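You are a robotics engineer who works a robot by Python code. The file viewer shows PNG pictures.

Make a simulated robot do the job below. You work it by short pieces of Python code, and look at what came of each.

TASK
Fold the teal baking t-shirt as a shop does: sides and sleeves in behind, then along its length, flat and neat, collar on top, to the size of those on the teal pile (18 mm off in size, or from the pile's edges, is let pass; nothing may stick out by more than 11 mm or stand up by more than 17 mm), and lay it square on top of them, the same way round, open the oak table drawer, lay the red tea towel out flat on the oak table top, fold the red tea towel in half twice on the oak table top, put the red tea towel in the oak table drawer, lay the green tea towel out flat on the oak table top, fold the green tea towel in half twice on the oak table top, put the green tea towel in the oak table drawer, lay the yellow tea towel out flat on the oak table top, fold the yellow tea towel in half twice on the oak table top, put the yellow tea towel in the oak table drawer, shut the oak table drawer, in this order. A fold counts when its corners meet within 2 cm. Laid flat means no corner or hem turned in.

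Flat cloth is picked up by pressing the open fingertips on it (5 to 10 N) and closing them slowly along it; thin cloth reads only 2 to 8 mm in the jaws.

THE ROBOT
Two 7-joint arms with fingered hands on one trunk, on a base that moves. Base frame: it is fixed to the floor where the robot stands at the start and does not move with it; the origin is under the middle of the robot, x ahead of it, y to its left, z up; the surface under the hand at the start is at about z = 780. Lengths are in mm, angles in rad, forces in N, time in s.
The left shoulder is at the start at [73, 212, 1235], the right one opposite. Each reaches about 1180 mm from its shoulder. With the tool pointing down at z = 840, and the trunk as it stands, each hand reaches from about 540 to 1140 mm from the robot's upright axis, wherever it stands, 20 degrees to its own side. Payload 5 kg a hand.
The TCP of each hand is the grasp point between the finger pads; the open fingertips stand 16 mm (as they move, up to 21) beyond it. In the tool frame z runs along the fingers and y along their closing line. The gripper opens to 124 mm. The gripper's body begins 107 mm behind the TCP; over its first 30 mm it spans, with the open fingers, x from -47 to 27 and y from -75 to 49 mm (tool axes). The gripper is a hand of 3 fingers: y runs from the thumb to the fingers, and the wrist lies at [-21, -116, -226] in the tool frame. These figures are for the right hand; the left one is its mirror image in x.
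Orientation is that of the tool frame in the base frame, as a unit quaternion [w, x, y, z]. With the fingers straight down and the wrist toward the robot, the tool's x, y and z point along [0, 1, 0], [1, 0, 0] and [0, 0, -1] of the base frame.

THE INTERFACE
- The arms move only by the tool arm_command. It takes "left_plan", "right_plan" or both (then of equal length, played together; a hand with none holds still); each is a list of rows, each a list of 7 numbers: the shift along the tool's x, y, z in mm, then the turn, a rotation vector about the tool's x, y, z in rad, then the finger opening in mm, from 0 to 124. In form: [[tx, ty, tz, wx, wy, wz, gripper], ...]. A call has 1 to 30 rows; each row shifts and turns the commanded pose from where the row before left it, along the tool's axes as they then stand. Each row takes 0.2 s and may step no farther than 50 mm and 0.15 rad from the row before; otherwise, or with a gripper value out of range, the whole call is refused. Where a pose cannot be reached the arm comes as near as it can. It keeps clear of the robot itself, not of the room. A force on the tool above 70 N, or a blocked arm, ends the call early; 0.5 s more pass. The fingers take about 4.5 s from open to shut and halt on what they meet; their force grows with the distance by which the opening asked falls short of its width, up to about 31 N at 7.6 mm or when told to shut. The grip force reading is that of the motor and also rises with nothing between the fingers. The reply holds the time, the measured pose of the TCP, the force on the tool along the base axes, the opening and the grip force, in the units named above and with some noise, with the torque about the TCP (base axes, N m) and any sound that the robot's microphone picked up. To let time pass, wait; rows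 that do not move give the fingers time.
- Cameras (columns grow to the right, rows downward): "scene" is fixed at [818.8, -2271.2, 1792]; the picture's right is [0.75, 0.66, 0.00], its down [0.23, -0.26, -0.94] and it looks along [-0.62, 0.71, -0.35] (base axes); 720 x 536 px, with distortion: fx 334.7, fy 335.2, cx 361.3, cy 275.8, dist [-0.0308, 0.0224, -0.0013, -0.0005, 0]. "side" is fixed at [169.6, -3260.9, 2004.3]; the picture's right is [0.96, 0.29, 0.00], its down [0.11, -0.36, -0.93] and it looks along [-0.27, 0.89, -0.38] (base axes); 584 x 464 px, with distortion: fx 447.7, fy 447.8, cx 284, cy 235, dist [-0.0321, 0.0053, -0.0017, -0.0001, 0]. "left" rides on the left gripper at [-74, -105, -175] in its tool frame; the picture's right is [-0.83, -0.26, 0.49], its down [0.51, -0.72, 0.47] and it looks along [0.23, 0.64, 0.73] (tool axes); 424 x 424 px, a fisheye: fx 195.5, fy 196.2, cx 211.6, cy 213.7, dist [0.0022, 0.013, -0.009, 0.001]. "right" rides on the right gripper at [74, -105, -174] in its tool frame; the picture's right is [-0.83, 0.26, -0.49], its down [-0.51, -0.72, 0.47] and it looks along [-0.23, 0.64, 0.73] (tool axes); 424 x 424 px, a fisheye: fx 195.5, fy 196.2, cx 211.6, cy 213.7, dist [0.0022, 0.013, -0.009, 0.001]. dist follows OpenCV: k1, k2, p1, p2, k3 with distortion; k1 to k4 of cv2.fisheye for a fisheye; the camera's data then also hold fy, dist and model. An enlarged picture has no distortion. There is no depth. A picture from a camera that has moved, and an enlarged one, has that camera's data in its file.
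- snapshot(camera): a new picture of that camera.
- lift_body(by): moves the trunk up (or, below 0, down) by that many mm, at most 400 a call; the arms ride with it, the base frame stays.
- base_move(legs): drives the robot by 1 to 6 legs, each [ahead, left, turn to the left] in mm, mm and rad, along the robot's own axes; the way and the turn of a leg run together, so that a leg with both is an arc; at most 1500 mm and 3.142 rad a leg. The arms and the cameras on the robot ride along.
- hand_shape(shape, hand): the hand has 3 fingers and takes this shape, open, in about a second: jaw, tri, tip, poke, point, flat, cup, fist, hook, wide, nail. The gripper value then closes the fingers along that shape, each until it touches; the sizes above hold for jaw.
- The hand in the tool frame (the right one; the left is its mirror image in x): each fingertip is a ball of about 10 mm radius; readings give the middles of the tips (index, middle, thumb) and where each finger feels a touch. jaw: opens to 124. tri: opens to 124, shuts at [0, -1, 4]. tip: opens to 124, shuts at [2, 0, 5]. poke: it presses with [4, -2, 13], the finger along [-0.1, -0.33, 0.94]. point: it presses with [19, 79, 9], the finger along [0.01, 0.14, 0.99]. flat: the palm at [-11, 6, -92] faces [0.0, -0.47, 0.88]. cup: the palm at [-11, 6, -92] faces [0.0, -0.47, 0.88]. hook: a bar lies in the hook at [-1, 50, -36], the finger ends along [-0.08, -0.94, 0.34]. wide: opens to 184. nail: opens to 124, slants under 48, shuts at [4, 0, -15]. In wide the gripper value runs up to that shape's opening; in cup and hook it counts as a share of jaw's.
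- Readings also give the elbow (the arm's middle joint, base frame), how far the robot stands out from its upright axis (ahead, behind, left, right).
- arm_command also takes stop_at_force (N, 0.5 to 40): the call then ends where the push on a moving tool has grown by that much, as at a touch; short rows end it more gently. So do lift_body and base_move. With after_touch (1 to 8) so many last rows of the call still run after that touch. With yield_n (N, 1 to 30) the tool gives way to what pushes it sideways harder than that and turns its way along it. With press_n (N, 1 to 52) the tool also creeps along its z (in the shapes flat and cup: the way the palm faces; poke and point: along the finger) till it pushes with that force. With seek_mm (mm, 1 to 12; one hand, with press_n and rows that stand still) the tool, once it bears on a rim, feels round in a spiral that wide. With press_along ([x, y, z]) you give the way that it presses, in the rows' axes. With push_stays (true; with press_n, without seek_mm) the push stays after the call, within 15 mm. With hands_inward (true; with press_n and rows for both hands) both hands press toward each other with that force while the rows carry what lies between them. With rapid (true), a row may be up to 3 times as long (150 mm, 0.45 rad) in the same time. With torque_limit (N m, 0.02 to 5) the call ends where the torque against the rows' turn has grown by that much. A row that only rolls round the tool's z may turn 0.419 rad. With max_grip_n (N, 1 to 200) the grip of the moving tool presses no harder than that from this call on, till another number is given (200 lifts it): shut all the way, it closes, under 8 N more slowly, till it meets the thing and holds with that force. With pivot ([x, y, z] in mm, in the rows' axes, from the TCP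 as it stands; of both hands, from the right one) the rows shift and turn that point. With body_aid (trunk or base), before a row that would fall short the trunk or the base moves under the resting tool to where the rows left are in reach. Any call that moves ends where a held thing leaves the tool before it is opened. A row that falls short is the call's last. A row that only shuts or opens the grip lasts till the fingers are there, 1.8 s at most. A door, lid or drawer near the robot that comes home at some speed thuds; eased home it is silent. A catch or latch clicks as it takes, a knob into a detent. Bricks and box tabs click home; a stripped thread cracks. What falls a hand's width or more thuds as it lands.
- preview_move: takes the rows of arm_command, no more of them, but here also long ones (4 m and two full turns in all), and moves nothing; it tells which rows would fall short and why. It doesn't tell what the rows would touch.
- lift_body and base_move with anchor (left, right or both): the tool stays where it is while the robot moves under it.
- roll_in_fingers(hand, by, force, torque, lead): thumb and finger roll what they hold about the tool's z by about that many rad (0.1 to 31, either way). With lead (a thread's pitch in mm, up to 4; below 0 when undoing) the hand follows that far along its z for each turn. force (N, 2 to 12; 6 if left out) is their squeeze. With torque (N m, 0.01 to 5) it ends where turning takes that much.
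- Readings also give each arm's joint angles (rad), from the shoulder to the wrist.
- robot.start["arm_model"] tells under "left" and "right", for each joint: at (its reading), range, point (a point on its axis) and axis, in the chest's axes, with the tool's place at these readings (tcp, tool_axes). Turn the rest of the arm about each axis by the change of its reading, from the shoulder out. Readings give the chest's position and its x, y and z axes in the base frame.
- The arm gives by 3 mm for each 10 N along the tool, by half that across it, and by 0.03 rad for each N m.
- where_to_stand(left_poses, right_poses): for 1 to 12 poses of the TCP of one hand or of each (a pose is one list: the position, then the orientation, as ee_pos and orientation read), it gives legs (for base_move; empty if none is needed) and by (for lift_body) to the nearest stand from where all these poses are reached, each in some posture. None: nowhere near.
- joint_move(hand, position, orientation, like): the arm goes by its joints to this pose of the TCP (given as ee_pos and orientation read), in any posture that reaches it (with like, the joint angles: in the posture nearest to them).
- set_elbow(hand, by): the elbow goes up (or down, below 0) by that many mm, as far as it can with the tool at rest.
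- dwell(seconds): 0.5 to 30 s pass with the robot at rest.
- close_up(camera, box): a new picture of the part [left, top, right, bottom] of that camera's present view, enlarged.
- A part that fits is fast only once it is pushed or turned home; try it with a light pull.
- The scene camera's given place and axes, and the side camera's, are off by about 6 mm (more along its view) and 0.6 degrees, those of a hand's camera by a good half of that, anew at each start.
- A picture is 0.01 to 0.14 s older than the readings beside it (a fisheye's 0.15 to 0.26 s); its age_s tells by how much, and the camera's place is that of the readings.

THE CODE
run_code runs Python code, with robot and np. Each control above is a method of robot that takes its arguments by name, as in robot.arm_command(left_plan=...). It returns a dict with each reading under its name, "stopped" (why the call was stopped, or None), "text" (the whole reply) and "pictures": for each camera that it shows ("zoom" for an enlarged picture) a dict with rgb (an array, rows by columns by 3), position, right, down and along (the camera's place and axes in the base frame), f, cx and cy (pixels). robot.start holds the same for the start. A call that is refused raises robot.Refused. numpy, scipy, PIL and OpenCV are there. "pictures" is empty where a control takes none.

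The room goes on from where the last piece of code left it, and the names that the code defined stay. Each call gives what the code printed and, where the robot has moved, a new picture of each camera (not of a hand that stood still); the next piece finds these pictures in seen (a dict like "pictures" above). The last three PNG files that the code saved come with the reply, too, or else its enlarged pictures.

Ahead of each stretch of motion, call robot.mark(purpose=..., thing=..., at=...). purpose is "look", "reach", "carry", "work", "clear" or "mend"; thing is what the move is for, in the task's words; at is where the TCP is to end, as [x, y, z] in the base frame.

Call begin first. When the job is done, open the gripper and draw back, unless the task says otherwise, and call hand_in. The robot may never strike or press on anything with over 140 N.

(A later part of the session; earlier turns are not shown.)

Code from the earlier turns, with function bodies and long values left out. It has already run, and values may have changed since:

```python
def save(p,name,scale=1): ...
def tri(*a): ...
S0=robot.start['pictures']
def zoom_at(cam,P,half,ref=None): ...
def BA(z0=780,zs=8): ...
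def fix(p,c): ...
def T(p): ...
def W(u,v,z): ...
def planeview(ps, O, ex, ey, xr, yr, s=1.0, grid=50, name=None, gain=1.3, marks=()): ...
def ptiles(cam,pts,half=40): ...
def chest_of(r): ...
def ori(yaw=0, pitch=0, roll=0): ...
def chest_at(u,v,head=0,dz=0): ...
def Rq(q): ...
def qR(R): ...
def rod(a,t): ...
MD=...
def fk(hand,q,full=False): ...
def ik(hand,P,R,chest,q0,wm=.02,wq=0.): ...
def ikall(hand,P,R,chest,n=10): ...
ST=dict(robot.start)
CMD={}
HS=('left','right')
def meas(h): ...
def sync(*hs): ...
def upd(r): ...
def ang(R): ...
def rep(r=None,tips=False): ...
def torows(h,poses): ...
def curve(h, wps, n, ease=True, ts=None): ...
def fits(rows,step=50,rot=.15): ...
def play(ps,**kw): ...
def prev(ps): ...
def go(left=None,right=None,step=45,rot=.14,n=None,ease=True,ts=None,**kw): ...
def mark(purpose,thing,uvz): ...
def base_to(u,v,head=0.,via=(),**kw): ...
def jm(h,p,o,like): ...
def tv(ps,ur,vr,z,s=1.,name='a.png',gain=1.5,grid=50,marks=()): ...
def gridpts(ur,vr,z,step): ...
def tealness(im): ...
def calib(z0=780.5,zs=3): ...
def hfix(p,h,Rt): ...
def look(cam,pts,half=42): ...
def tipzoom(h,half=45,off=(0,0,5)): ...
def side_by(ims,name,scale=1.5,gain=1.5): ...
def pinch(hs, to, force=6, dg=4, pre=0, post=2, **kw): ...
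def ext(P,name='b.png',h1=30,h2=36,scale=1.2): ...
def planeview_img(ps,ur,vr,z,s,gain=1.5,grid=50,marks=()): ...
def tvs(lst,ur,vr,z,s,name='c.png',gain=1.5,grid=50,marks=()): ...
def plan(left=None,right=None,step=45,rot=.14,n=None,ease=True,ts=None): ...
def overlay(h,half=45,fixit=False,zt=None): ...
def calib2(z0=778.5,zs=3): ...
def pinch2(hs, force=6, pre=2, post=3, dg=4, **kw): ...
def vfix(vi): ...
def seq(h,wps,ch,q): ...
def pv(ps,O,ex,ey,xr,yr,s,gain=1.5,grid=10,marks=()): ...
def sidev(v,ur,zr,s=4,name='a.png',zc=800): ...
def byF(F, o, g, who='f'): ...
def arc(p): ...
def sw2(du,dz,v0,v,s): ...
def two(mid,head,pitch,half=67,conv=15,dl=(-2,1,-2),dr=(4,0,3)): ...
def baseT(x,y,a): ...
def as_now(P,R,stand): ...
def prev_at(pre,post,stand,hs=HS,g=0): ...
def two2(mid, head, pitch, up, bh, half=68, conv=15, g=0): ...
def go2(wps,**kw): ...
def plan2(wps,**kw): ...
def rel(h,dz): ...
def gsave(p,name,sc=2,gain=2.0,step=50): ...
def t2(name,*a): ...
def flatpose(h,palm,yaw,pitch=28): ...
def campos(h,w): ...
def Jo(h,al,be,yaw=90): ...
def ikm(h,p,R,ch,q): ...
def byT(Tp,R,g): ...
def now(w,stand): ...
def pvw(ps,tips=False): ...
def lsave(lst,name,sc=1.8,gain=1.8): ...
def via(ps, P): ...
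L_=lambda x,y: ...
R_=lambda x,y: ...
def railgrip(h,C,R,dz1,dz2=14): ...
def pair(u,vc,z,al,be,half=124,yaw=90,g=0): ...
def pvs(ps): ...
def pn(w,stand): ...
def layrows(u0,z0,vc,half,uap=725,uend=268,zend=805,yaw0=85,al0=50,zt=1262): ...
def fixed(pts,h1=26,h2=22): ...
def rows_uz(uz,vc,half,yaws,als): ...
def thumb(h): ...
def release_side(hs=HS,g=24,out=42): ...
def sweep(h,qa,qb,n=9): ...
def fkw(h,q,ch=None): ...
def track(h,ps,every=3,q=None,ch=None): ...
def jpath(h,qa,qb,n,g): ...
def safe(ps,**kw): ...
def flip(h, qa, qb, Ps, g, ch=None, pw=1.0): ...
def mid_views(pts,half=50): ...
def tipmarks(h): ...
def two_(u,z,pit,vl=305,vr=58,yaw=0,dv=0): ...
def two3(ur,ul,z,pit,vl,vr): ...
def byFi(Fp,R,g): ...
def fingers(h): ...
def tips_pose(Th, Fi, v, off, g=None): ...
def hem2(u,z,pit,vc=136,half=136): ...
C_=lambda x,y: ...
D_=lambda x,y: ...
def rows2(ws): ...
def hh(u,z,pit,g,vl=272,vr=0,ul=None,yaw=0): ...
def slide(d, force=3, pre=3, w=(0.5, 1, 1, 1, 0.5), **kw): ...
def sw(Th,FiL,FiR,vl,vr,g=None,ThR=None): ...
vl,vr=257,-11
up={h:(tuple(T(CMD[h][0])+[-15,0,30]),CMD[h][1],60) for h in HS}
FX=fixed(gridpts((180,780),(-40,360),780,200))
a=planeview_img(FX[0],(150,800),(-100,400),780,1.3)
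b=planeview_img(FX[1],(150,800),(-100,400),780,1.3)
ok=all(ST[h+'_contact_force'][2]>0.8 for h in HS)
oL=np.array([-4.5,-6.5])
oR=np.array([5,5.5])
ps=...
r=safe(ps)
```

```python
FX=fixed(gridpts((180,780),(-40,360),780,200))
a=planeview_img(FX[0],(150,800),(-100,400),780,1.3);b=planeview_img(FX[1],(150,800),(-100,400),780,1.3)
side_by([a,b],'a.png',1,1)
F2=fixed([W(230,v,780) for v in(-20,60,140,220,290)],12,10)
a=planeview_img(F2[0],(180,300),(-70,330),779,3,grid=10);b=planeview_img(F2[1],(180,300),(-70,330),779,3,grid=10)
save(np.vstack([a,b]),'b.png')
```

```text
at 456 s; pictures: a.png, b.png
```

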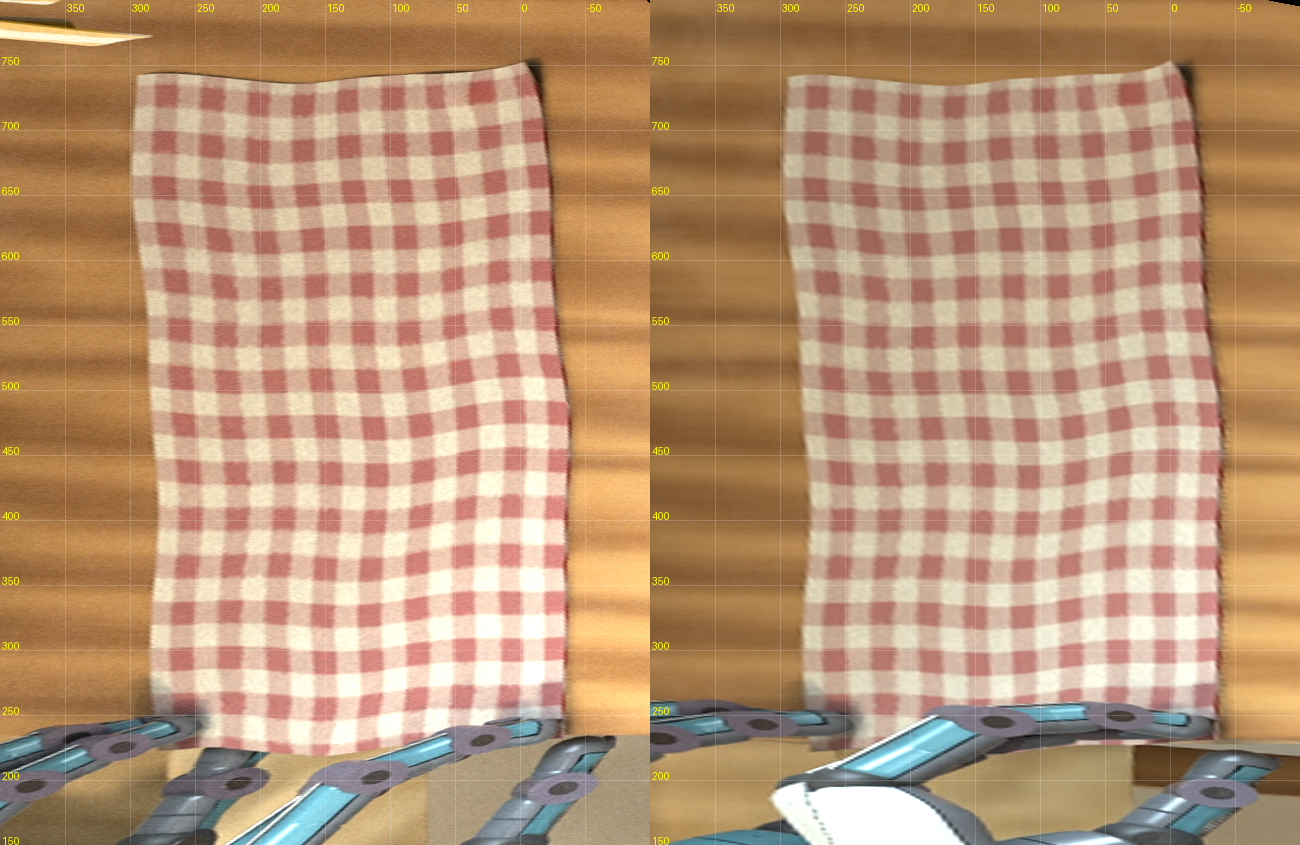

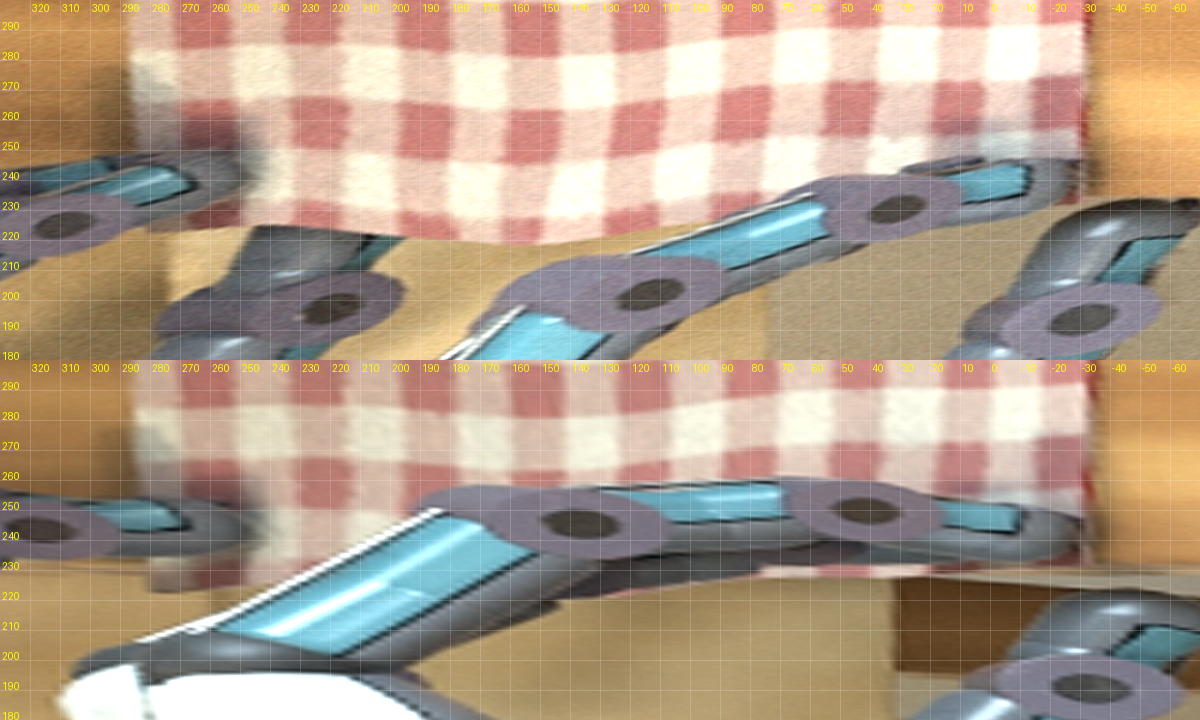

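```python
mark('reach','red tea towel',(223,123,780))
ps=plan2([sw((217,764),(241,793),(241,793),vl,vr),sw((217,762),(251,793),(259,793),vl,vr),sw((217,761),(251,787),(259,787),vl,vr)],n=6,ease=False,ts=[0,1,4,6])
r=safe(ps);rep(None,True)
ps=plan2([sw((217,763),(243,787),(247,787),vl,vr),sw((217,765),(236,787),(236,787),vl,vr)],n=6,ease=False,ts=[0,3,6])
r=safe(ps);rep(None,True)
def edgeview(vs=(-20,60,140,220,290),ur=(180,300),vr_=(-70,330),z=779,name='b.png'):
    F2=fixed([W(np.mean(ur),v,z) for v in vs],12,10)
    save(np.vstack([planeview_img(F2[i],ur,vr_,z,3,grid=10) for i in(0,1)]),name);return F2
edgeview()
side_by([tipzoom('left',60),tipzoom('right',60)],'a.png',1.5,1.8)
```

```text
6: every row is in reach
left [226.5 259.  775.2] [ 0.1 37.2 -0. ] open 22.7 gf 0.0 F [-0.2 -0.3  6.9] q [ 1.46  0.88 -1.88  2.23 -0.55 -1.47  1.86] dcmd [-0.4 -1.   4.4]
    tips [[-7.7, 22.3, 5.8], [16.5, 23.7, 5.7], [0.1, -21.3, 4.6]] [[247.8, 251.3, 784.1], [248.8, 275.5, 785.0], [212.3, 259.1, 758.7]]
right [239.3 -12.4 784.4] [-0.3 31.8  0.4] open 29.9 gf 0.1 F [ 0.9 -0.4  4.7] q [ 1.5   0.94 -1.83  2.25 -0.39 -1.37  1.82] dcmd [-1.5  0.6  1.3]
    tips [[8.8, 23.4, 4.9], [-16.3, 26.1, 5.1], [-0.3, -26.1, 4.2]] [[261.8, -3.7, 792.6], [264.1, -28.8, 793.7], [219.3, -12.6, 767.1]]
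6: every row is in reach
left [218.2 259.4 775.7] [-0.1 48.5  0.4] open 13.1 gf 16.0 F [ 0.4 -0.2  3. ] q [ 1.4   0.85 -1.92  2.18 -0.82 -1.56  1.92] dcmd [-0.6 -0.6  3.5]
    tips [[-9.0, 16.2, 4.8], [14.3, 15.9, 5.2], [-0.2, -14.6, 2.4]] [[232.6, 250.4, 784.6], [232.6, 273.7, 784.2], [210.4, 259.2, 763.2]]
right [228.2 -12.9 784.7] [-0.5 49.1  0.6] open 13.4 gf 16.0 F [ 1.9 -0.3  4.8] q [ 1.38  0.91 -1.88  2.19 -0.83 -1.5   1.94] dcmd [-0.1  0.1  0.5]
    tips [[8.9, 14.8, 4.1], [-16.5, 15.5, 4.2], [0.8, -11.2, 2.0]] [[241.0, -4.0, 793.3], [241.5, -29.4, 793.6], [222.4, -12.0, 774.9]]
at 461 s; pictures: scene, right, left, side, b.png, a.png
```

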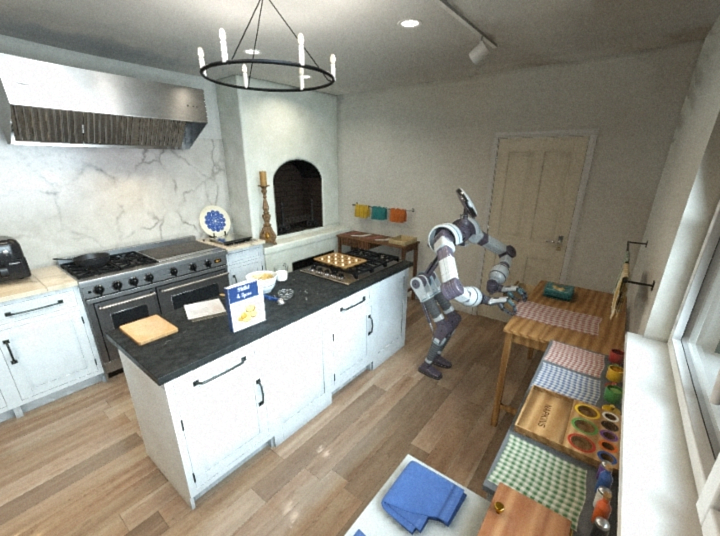

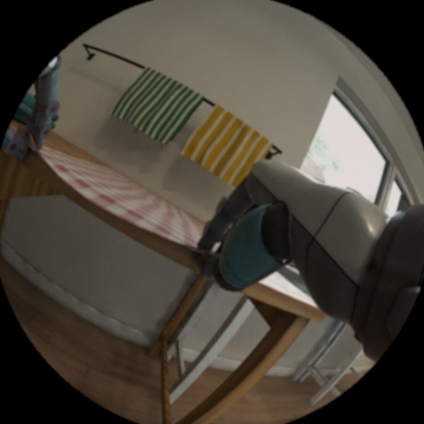

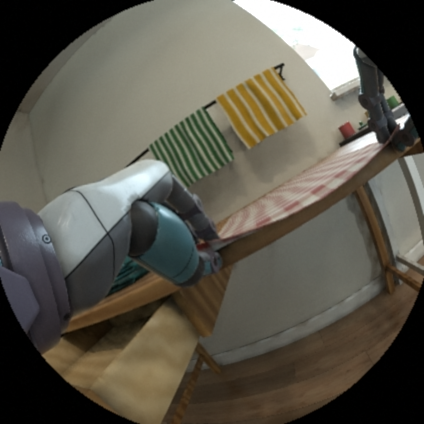

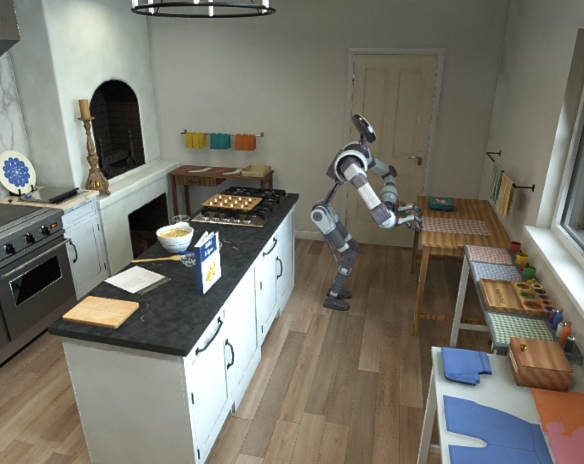

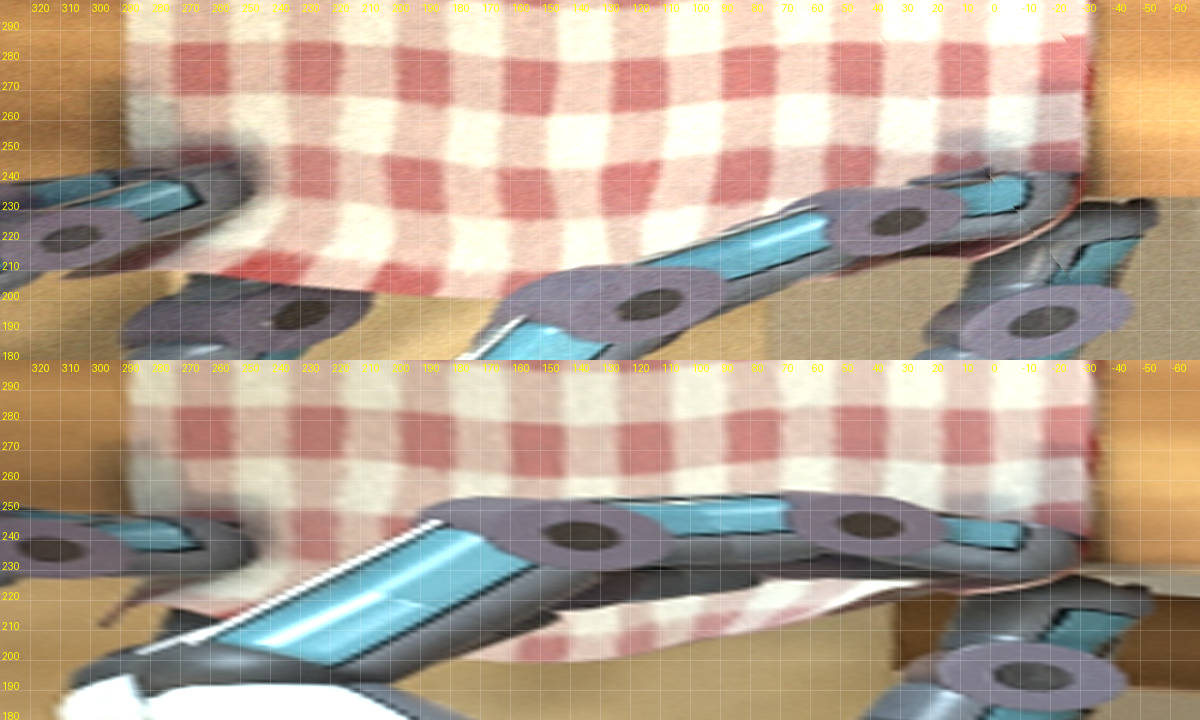

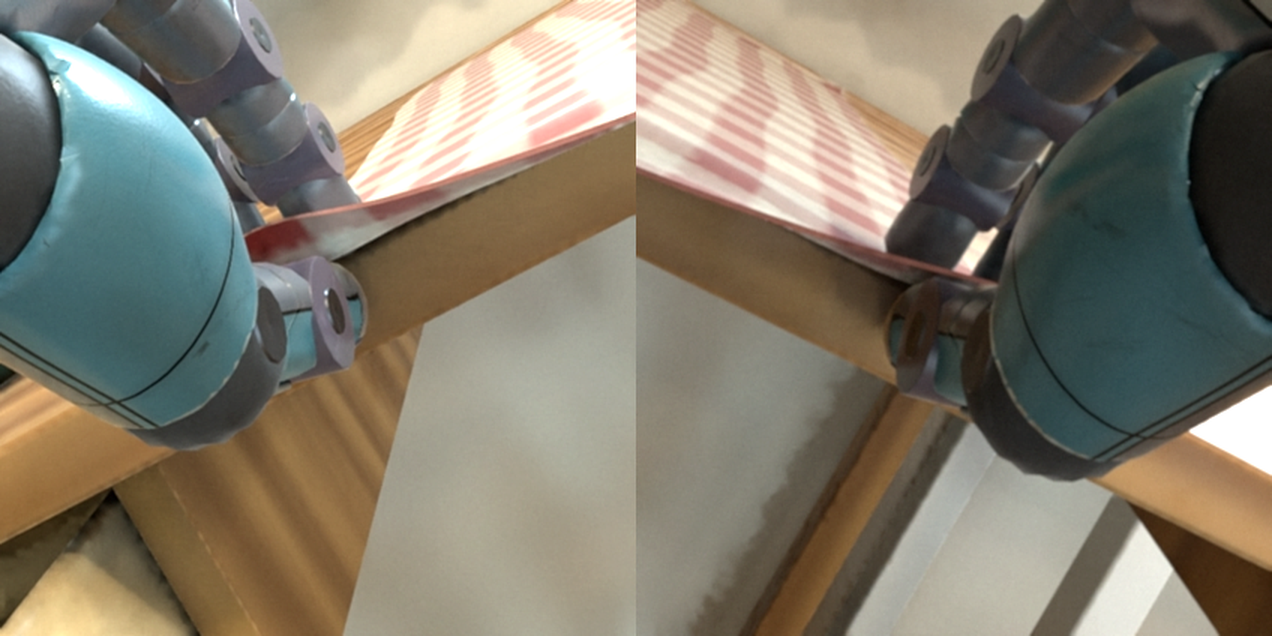

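```python
oL=np.array([-4.5,-4]);oR=np.array([5,5.5])
ps=plan2([sw((215,769),(229,788.5),vl=vl,vr=vr,FiR=(229,788.5),g=2),sw((213,773),(225,791),(225,791),vl,vr,0),sw((212,778),(224,796),(224,796),vl,vr,0)],n=6,ease=False,ts=[0,2,4,6])
r=safe(ps,max_grip_n=16);rep(None,True)
edgeview()
side_by([tipzoom('left',60),tipzoom('right',60)],'a.png',1.5,1.8)
```

```text
6: every row is in reach
left [210.3 258.6 787.5] [-0.3 55.8  0.4] open 3.7 gf 16.5 F [ 0.3 -1.1  0. ] q [ 1.37  0.84 -1.95  2.16 -0.97 -1.63  1.94] dcmd [ 0.3 -1.4  2.2]
    tips [[-7.5, 9.8, 4.6], [15.3, 8.1, 2.5], [-0.8, -8.4, 1.3]] [[219.6, 251.1, 793.0], [216.9, 273.9, 792.9], [206.6, 257.9, 779.8]]
right [219.4 -12.1 794.2] [-0.4 56.1  0.6] open 0.0 gf 16.2 F [0.3 0.6 0.3] q [ 1.35  0.9  -1.91  2.16 -0.99 -1.56  1.97] dcmd [-0.1  0.9 -0.6]
    tips [[7.9, 7.7, 6.6], [-16.0, 5.0, 4.3], [-1.5, -9.2, 4.3]] [[229.1, -4.3, 797.0], [225.7, -28.2, 795.9], [217.8, -13.6, 784.2]]
at 464 s; pictures: scene, right, left, side, b.png, a.png
```

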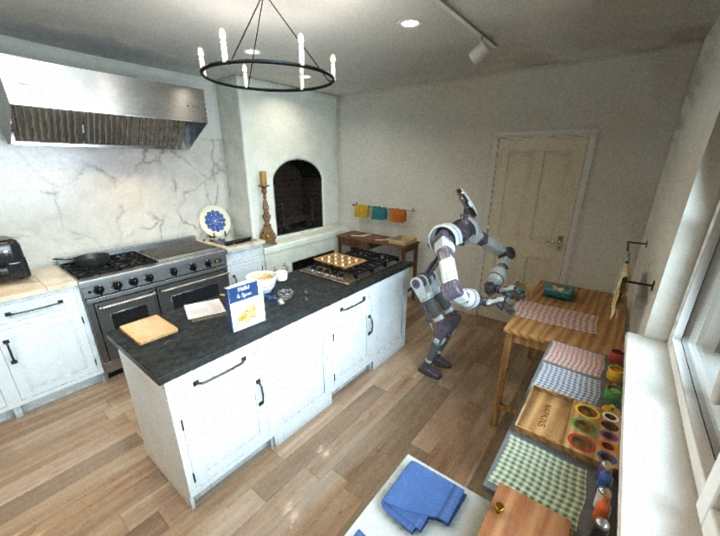

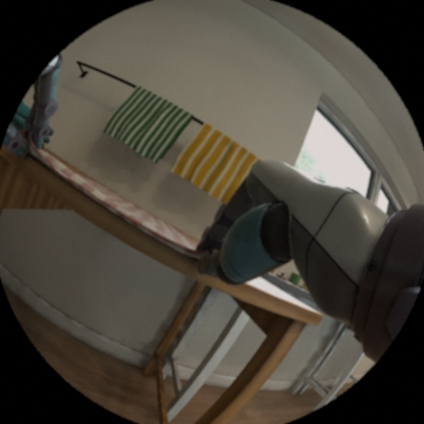

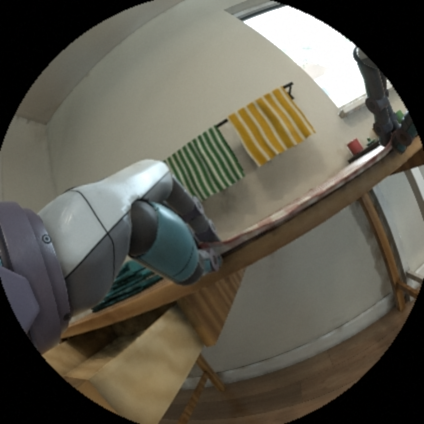

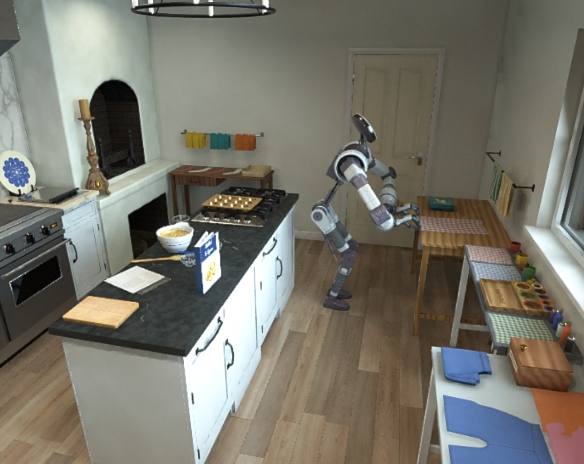

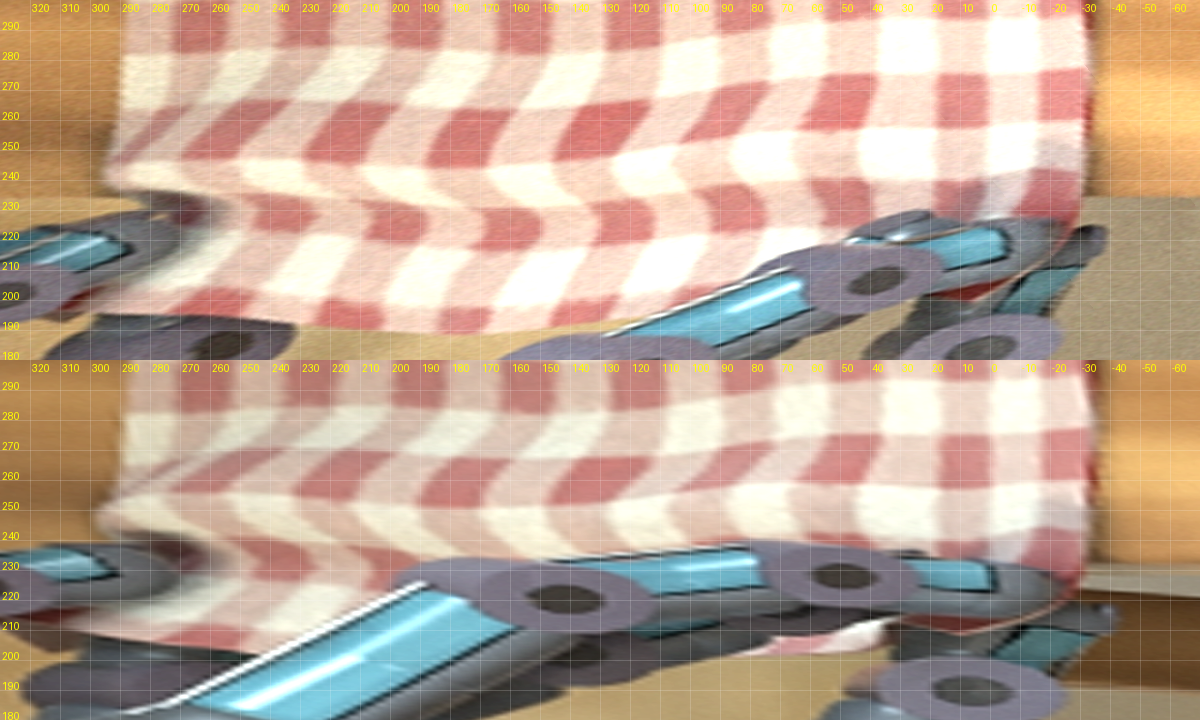

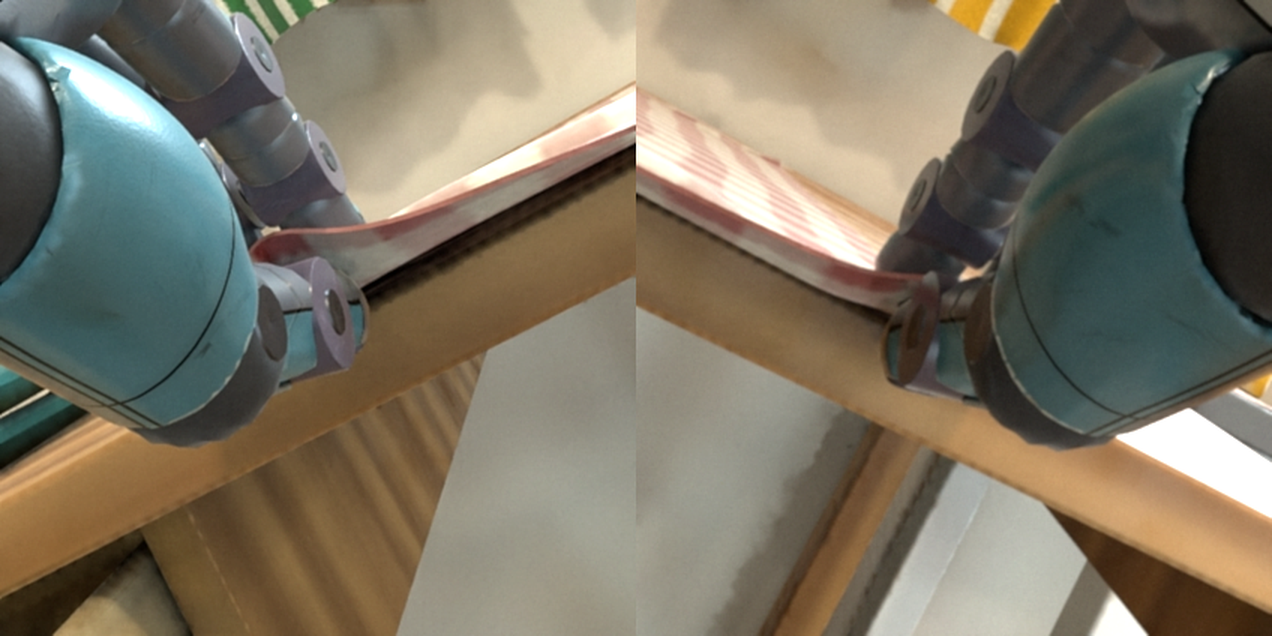

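```python
mark('work','red tea towel',(270,123,1015))
ps=plan2([hh(205,850,42,0,260,-13),hh(205,950,22,0,260,-13),hh(225,1020,6,0,260,-13),hh(275,1020,0,0,260,-13)],n=13);track('left',ps['left'],4)
r=safe(ps);rep(r,True)
FX=fixed(gridpts((230,630),(-40,360),780,200))
a=planeview_img(FX[0],(220,650),(-100,400),780,1.5);b=planeview_img(FX[1],(220,650),(-100,400),780,1.5)
side_by([a,b],'a.png',1,1)
a=zoom_at('scene',W(400,130,900)+np.array([25,-60,0]),55,S0['scene']);b=zoom_at('side',W(400,130,900),48,S0['side'])
side_by([a,b],'b.png',1.3,1.6)
```

```text
l [201. 260. 864.] [ 0. 39. -0.] [ 1.42  0.95 -1.73  2.43 -0.5  -1.53  1.7 ] 0 [ -60.  720. 1050.]
    l [202. 260. 967.] [-0. 18.  0.] [ 1.75  0.96 -1.52  2.5   0.38 -1.56  1.53] 9 [ -10.  720. 1150.]
    l [ 257.  260. 1017.] [-0.  1.  0.] [ 1.91  0.92 -1.4   2.29  0.89 -1.52  1.35] 0 [  10.  700. 1200.]
    l [ 270.  260. 1017.] [-0. -0. -0.] [ 1.92  0.9  -1.4   2.25  0.92 -1.51  1.32] 0 [  20.  700. 1200.]
13: left hand would fall short: row 6, 7, 8, 9 (row 6: joint 4 at its end (1 is at the shoulder); short by 5.0 mm and 0.017 rad; another posture of the arm reaches the last p / right hand would fall short: row 7, 8, 9 (row 7: joint 4 at its end (1 is at the shoulder); short by 26.0 mm and 0.087 rad; another posture of the arm reaches the last po
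Traceback (most recent call last):
  File "code155", line 3, in <module>
    r=safe(ps);rep(r,True)
  File "code117", line 12, in safe
    if 'every row' not in s: raise RuntimeError('not played')
                             ^^^^^^^^^^^^^^^^^^^^^^^^^^^^^^^^
RuntimeError: not played
at 464 s; pictures: scene, side
```

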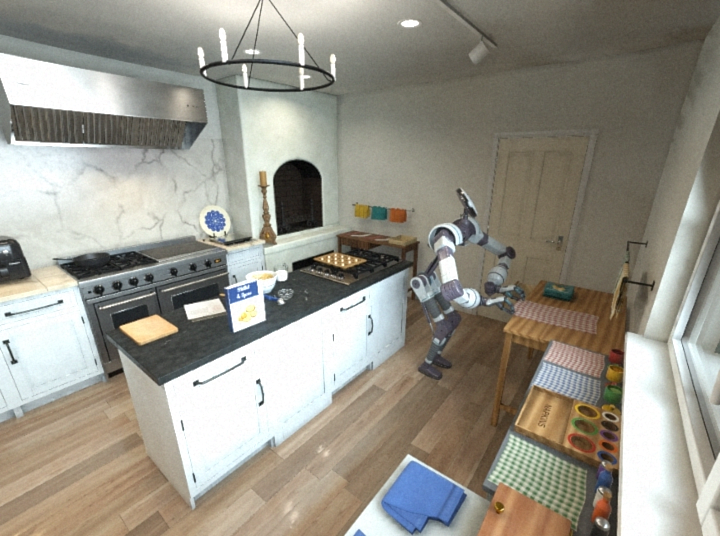

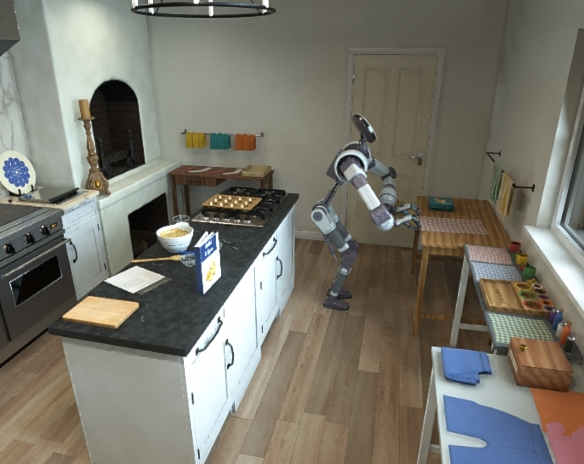

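```python
L1=[hh(213,840,32,0,260,-13),hh(216,920,8,0,260,-13),hh(226,1015,-10,0,260,-13),hh(272,1018,-10,0,260,-13)]
ps=plan2(L1+[hh(400,920,-20,0,260,-13),hh(545,796,-30,0,260,-13)],n=26);print(pvs(ps));track('left',ps['left'],3);track('right',ps['right'],6)
print(MD['left']['rg'])
```

```text
26: every row is in reach
    l [209. 260. 811.] [-0. 43.  0.] [ 1.37  0.91 -1.8   2.3  -0.68 -1.51  1.8 ] 0 [ -60.  700. 1030.]
    l [209. 260. 853.] [-0. 26.  0.] [ 1.47  0.96 -1.64  2.42 -0.17 -1.47  1.63] 0 [ -50.  720. 1070.]
    l [211. 260. 910.] [ 0. 10. -0.] [ 1.64  0.96 -1.48  2.43  0.42 -1.5   1.48] 0 [ -20.  720. 1120.]
    l [ 218.  260. 1004.] [ 0. -7.  0.] [ 1.85  0.92 -1.33  2.31  1.02 -1.6   1.33] 0 [  10.  700. 1180.]
    l [ 294.  260. 1009.] [  0. -12.  -0.] [ 1.9   0.84 -1.35  2.06  1.13 -1.55  1.19] 0 [  40.  680. 1190.]
    l [368. 260. 943.] [ -0. -18.  -0.] [ 1.86  0.74 -1.41  1.77  1.16 -1.46  1.04] 0 [  70.  640. 1170.]
    l [442. 260. 879.] [ -0. -23.  -0.] [ 1.83  0.6  -1.45  1.44  1.21 -1.39  0.85] 0 [ 100.  580. 1150.]
    l [514. 260. 816.] [  0. -28.   0.] [ 1.79  0.4  -1.45  0.99  1.27 -1.33  0.61] 0 [ 140.  500. 1130.]
    l [540. 260. 793.] [  0. -30.   0.] [ 1.78  0.29 -1.44  0.76  1.3  -1.32  0.48] 0 [ 150.  450. 1120.]
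    r [218. -13. 860.] [-0. 26.  0.] [ 1.49  1.01 -1.63  2.42 -0.14 -1.41  1.62] 0 [ -70. -460. 1080.]
    r [ 228.  -13. 1012.] [ 0. -7.  0.] [ 1.88  0.96 -1.34  2.29  1.04 -1.56  1.28] 0 [ -10. -450. 1190.]
    r [378. -13. 950.] [ -0. -18.  -0.] [ 1.88  0.76 -1.42  1.75  1.18 -1.44  0.99] 0 [  60. -380. 1180.]
    r [524. -13. 824.] [  0. -28.   0.] [ 1.81  0.4  -1.45  0.95  1.29 -1.33  0.56] 0 [ 140. -230. 1130.]
    r [550. -13. 800.] [  0. -30.   0.] [ 1.8   0.28 -1.44  0.7   1.32 -1.32  0.43] 0 [ 150. -180. 1120.]
[[-1.15192  2.96706]
 [-0.40143  2.56563]
 [-2.56563  2.56563]
 [ 0.03491  2.51327]
 [-2.86234  2.86234]
 [-2.00713  2.00713]
 [-3.00197  3.00197]]
at 467 s; pictures: scene, side
```

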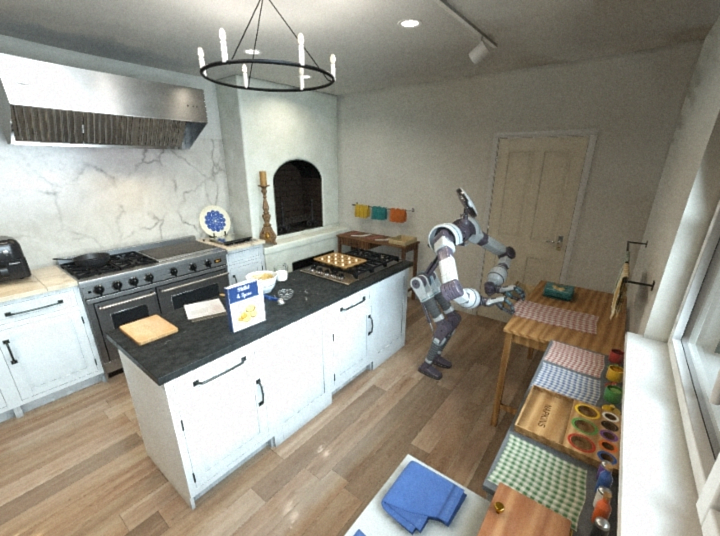

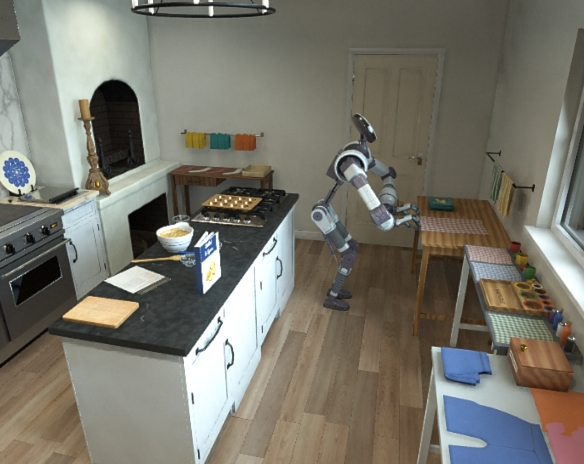

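```python
mark('work','red tea towel',(272,123,1018))
ps=plan2(L1,n=14)
r=safe(ps);rep(r,True)
def topview(ur=(220,650),vr_=(-100,400),z=780,s=1.5,name='a.png',step=200,grid=50):
    FX=fixed(gridpts(ur,vr_,z,step)+[W(np.mean(ur),np.mean(vr_),z)])
    side_by([planeview_img(FX[i],ur,vr_,z,s,grid=grid) for i in(0,1)],name,1,1);return FX
def sideshot(P,h1=55,h2=48,name='b.png'):
    a=zoom_at('scene',W(*P)+np.array([25,-60,0]),h1,S0['scene']);b=zoom_at('side',W(*P),h2,S0['side'])
    side_by([a,b],name,1.3,1.6);return fix(a,'scene'),fix(b,'side')
FX=topview();A,B=sideshot((400,130,900))
```

```text
14: every row is in reach
left [ 269.7  257.5 1016.5] [ -0.1 -10.7   0.1] open 3.7 gf 16.4 F [-0.2 -1.9 -0.7] q [ 1.99  0.87 -1.44  2.13  1.14 -1.52  1.26] dcmd [ 2.2 -2.5  1.5]
    tips [[-7.5, 9.8, 4.6], [15.2, 7.3, 1.7], [0.1, -8.2, 2.4]] [[278.5, 250.0, 1010.1], [276.6, 272.7, 1013.5], [261.2, 257.6, 1015.7]]
right [ 277.6  -14.2 1022.1] [  0.1 -10.5   0.1] open 0.0 gf 16.0 F [0.5 1.  0.3] q [ 2.02  0.91 -1.46  2.12  1.17 -1.48  1.21] dcmd [ 0.6 -1.2 -0.4]
    tips [[7.9, 7.7, 6.6], [-16.0, 5.0, 4.3], [0.1, -9.0, 3.8]] [[284.0, -6.2, 1014.2], [281.8, -30.1, 1016.9], [268.1, -14.1, 1020.0]]
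t: 470.6 | left joints allow a turn about the tool's z of: [4.014, -2.269] | right joints allow a turn about the tool's z of: [2.269, -3.84] | trunk travel left (down, up): [-430.0, 133.0] | robot x, y, heading: [-388.0, 111.1, 0.055] | stands out: [730.0, 260.0, 630.0, 650.0] | chest position: [-330.5, 115.3, 1244.6] | stops so far: 1
at 472 s; pictures: scene, right, left, side, a.png, b.png
```

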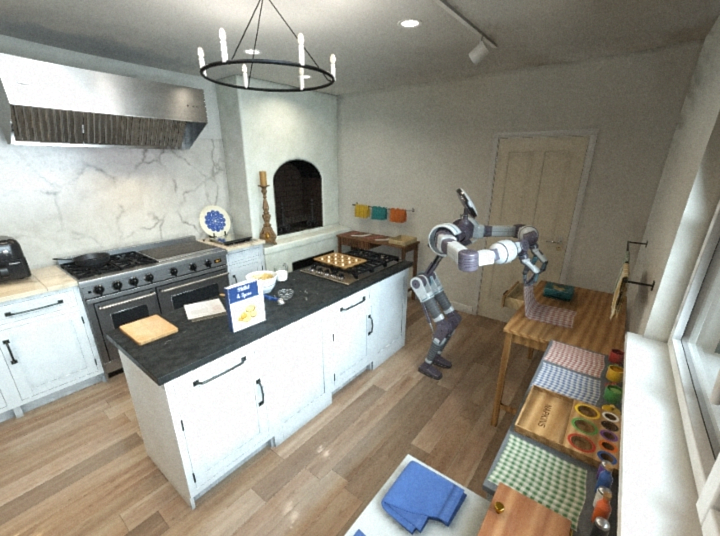

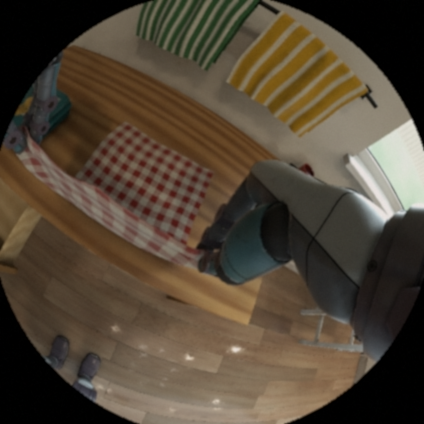

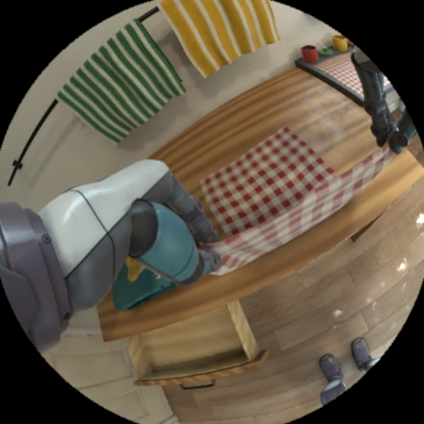

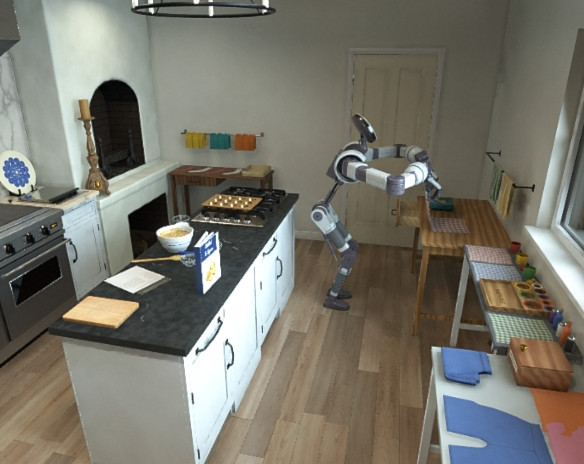

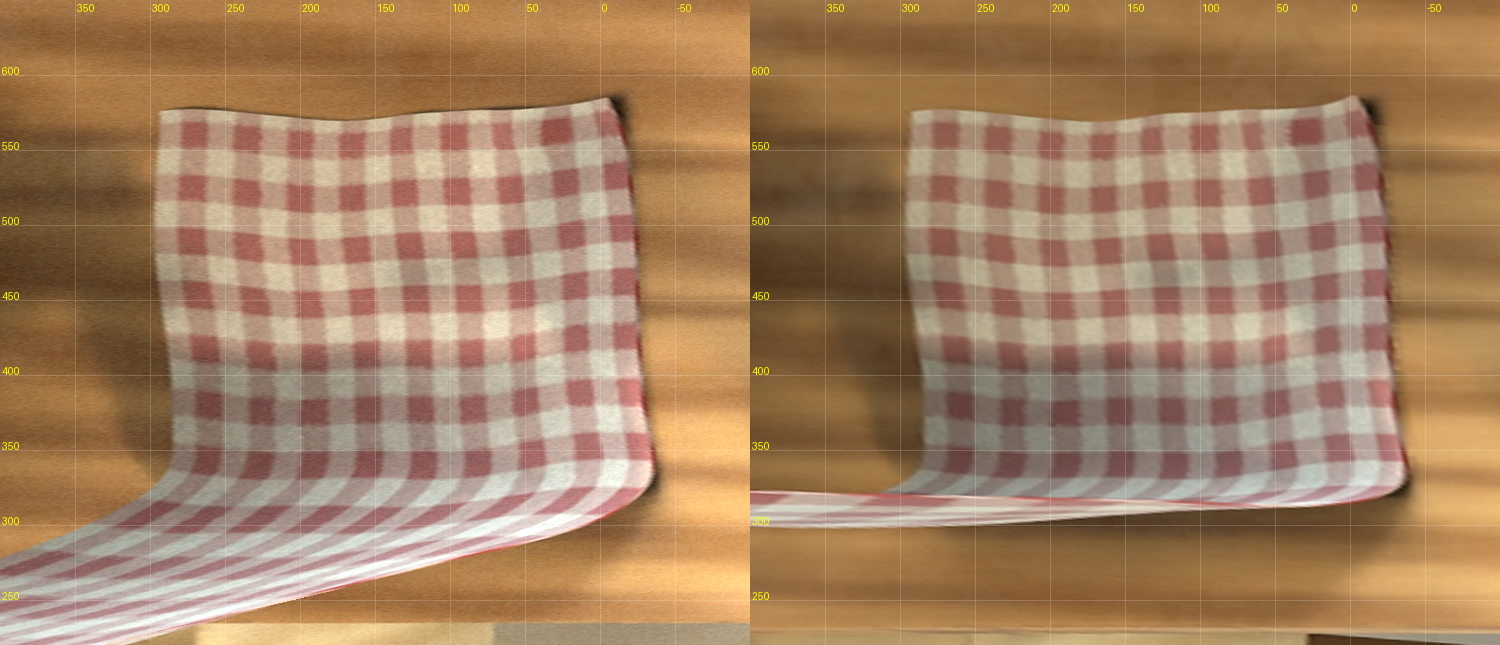

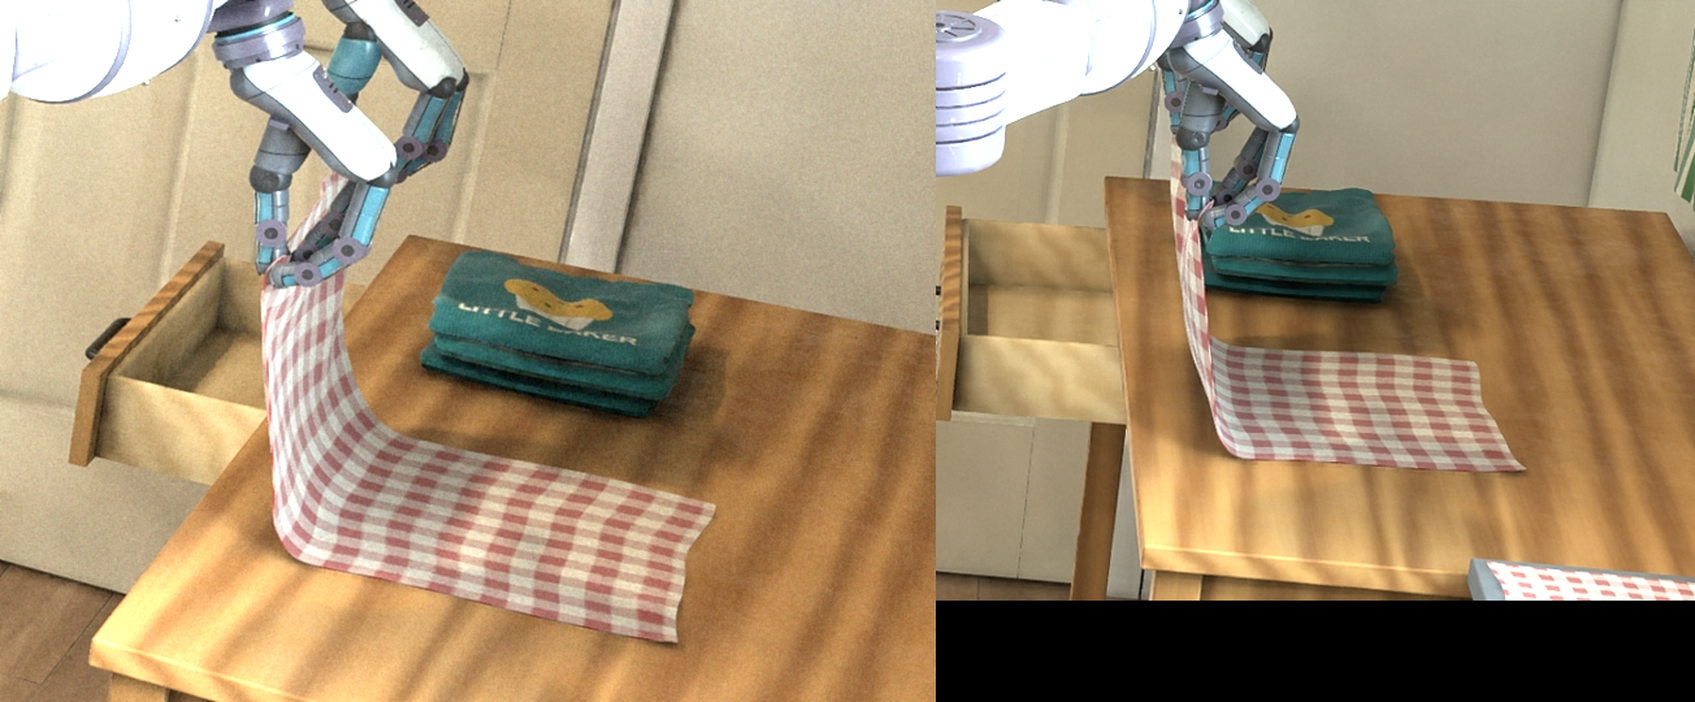

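```python
mark('work','red tea towel',(530,133,830))
ps=plan2([hh(325,1014,-12,0,263,-9,ul=322),hh(430,925,-16,0,267,-3,ul=424),hh(531,831,-20,0,268,-1,ul=523)],n=12)
r=safe(ps);rep(r,True)
FX=topview();A,B=sideshot((450,130,820),40,34)
```

```text
12: every row is in reach
left [519.1 267.6 827.3] [ -0.1 -20.4   0. ] open 3.7 gf 16.5 F [ 0.1 -0.  -0.4] q [ 1.83  0.48 -1.52  1.15  1.22 -1.22  0.72] dcmd [ 0.6 -0.4 -0.7]
    tips [[-7.5, 9.8, 4.6], [15.2, 7.3, 1.7], [0.1, -8.2, 2.4]] [[526.7, 260.1, 819.6], [525.4, 282.8, 823.2], [510.6, 267.7, 827.9]]
right [535.3  -1.7 832.8] [ -0.1 -20.4   0.3] open 0.0 gf 16.0 F [ 0.1 -0.3  0.1] q [ 1.84  0.45 -1.52  1.08  1.25 -1.21  0.67] dcmd [-0.7 -0.7 -2.7]
    tips [[7.9, 7.7, 6.6], [-16.0, 5.0, 4.3], [0.1, -9.0, 3.8]] [[540.3, 6.2, 824.0], [538.5, -17.7, 827.0], [525.6, -1.6, 832.4]]
t: 475.2 | left joints allow a turn about the tool's z of: [1.222, -1.396] | right joints allow a turn about the tool's z of: [1.396, -1.222] | trunk travel left (down, up): [-430.0, 133.0] | robot x, y, heading: [-388.0, 111.2, 0.055] | stands out: [1000.0, 260.0, 480.0, 470.0] | chest position: [-330.5, 115.4, 1245.0] | stops so far: 1
at 475 s; pictures: scene, right, left, side, a.png, b.png
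```

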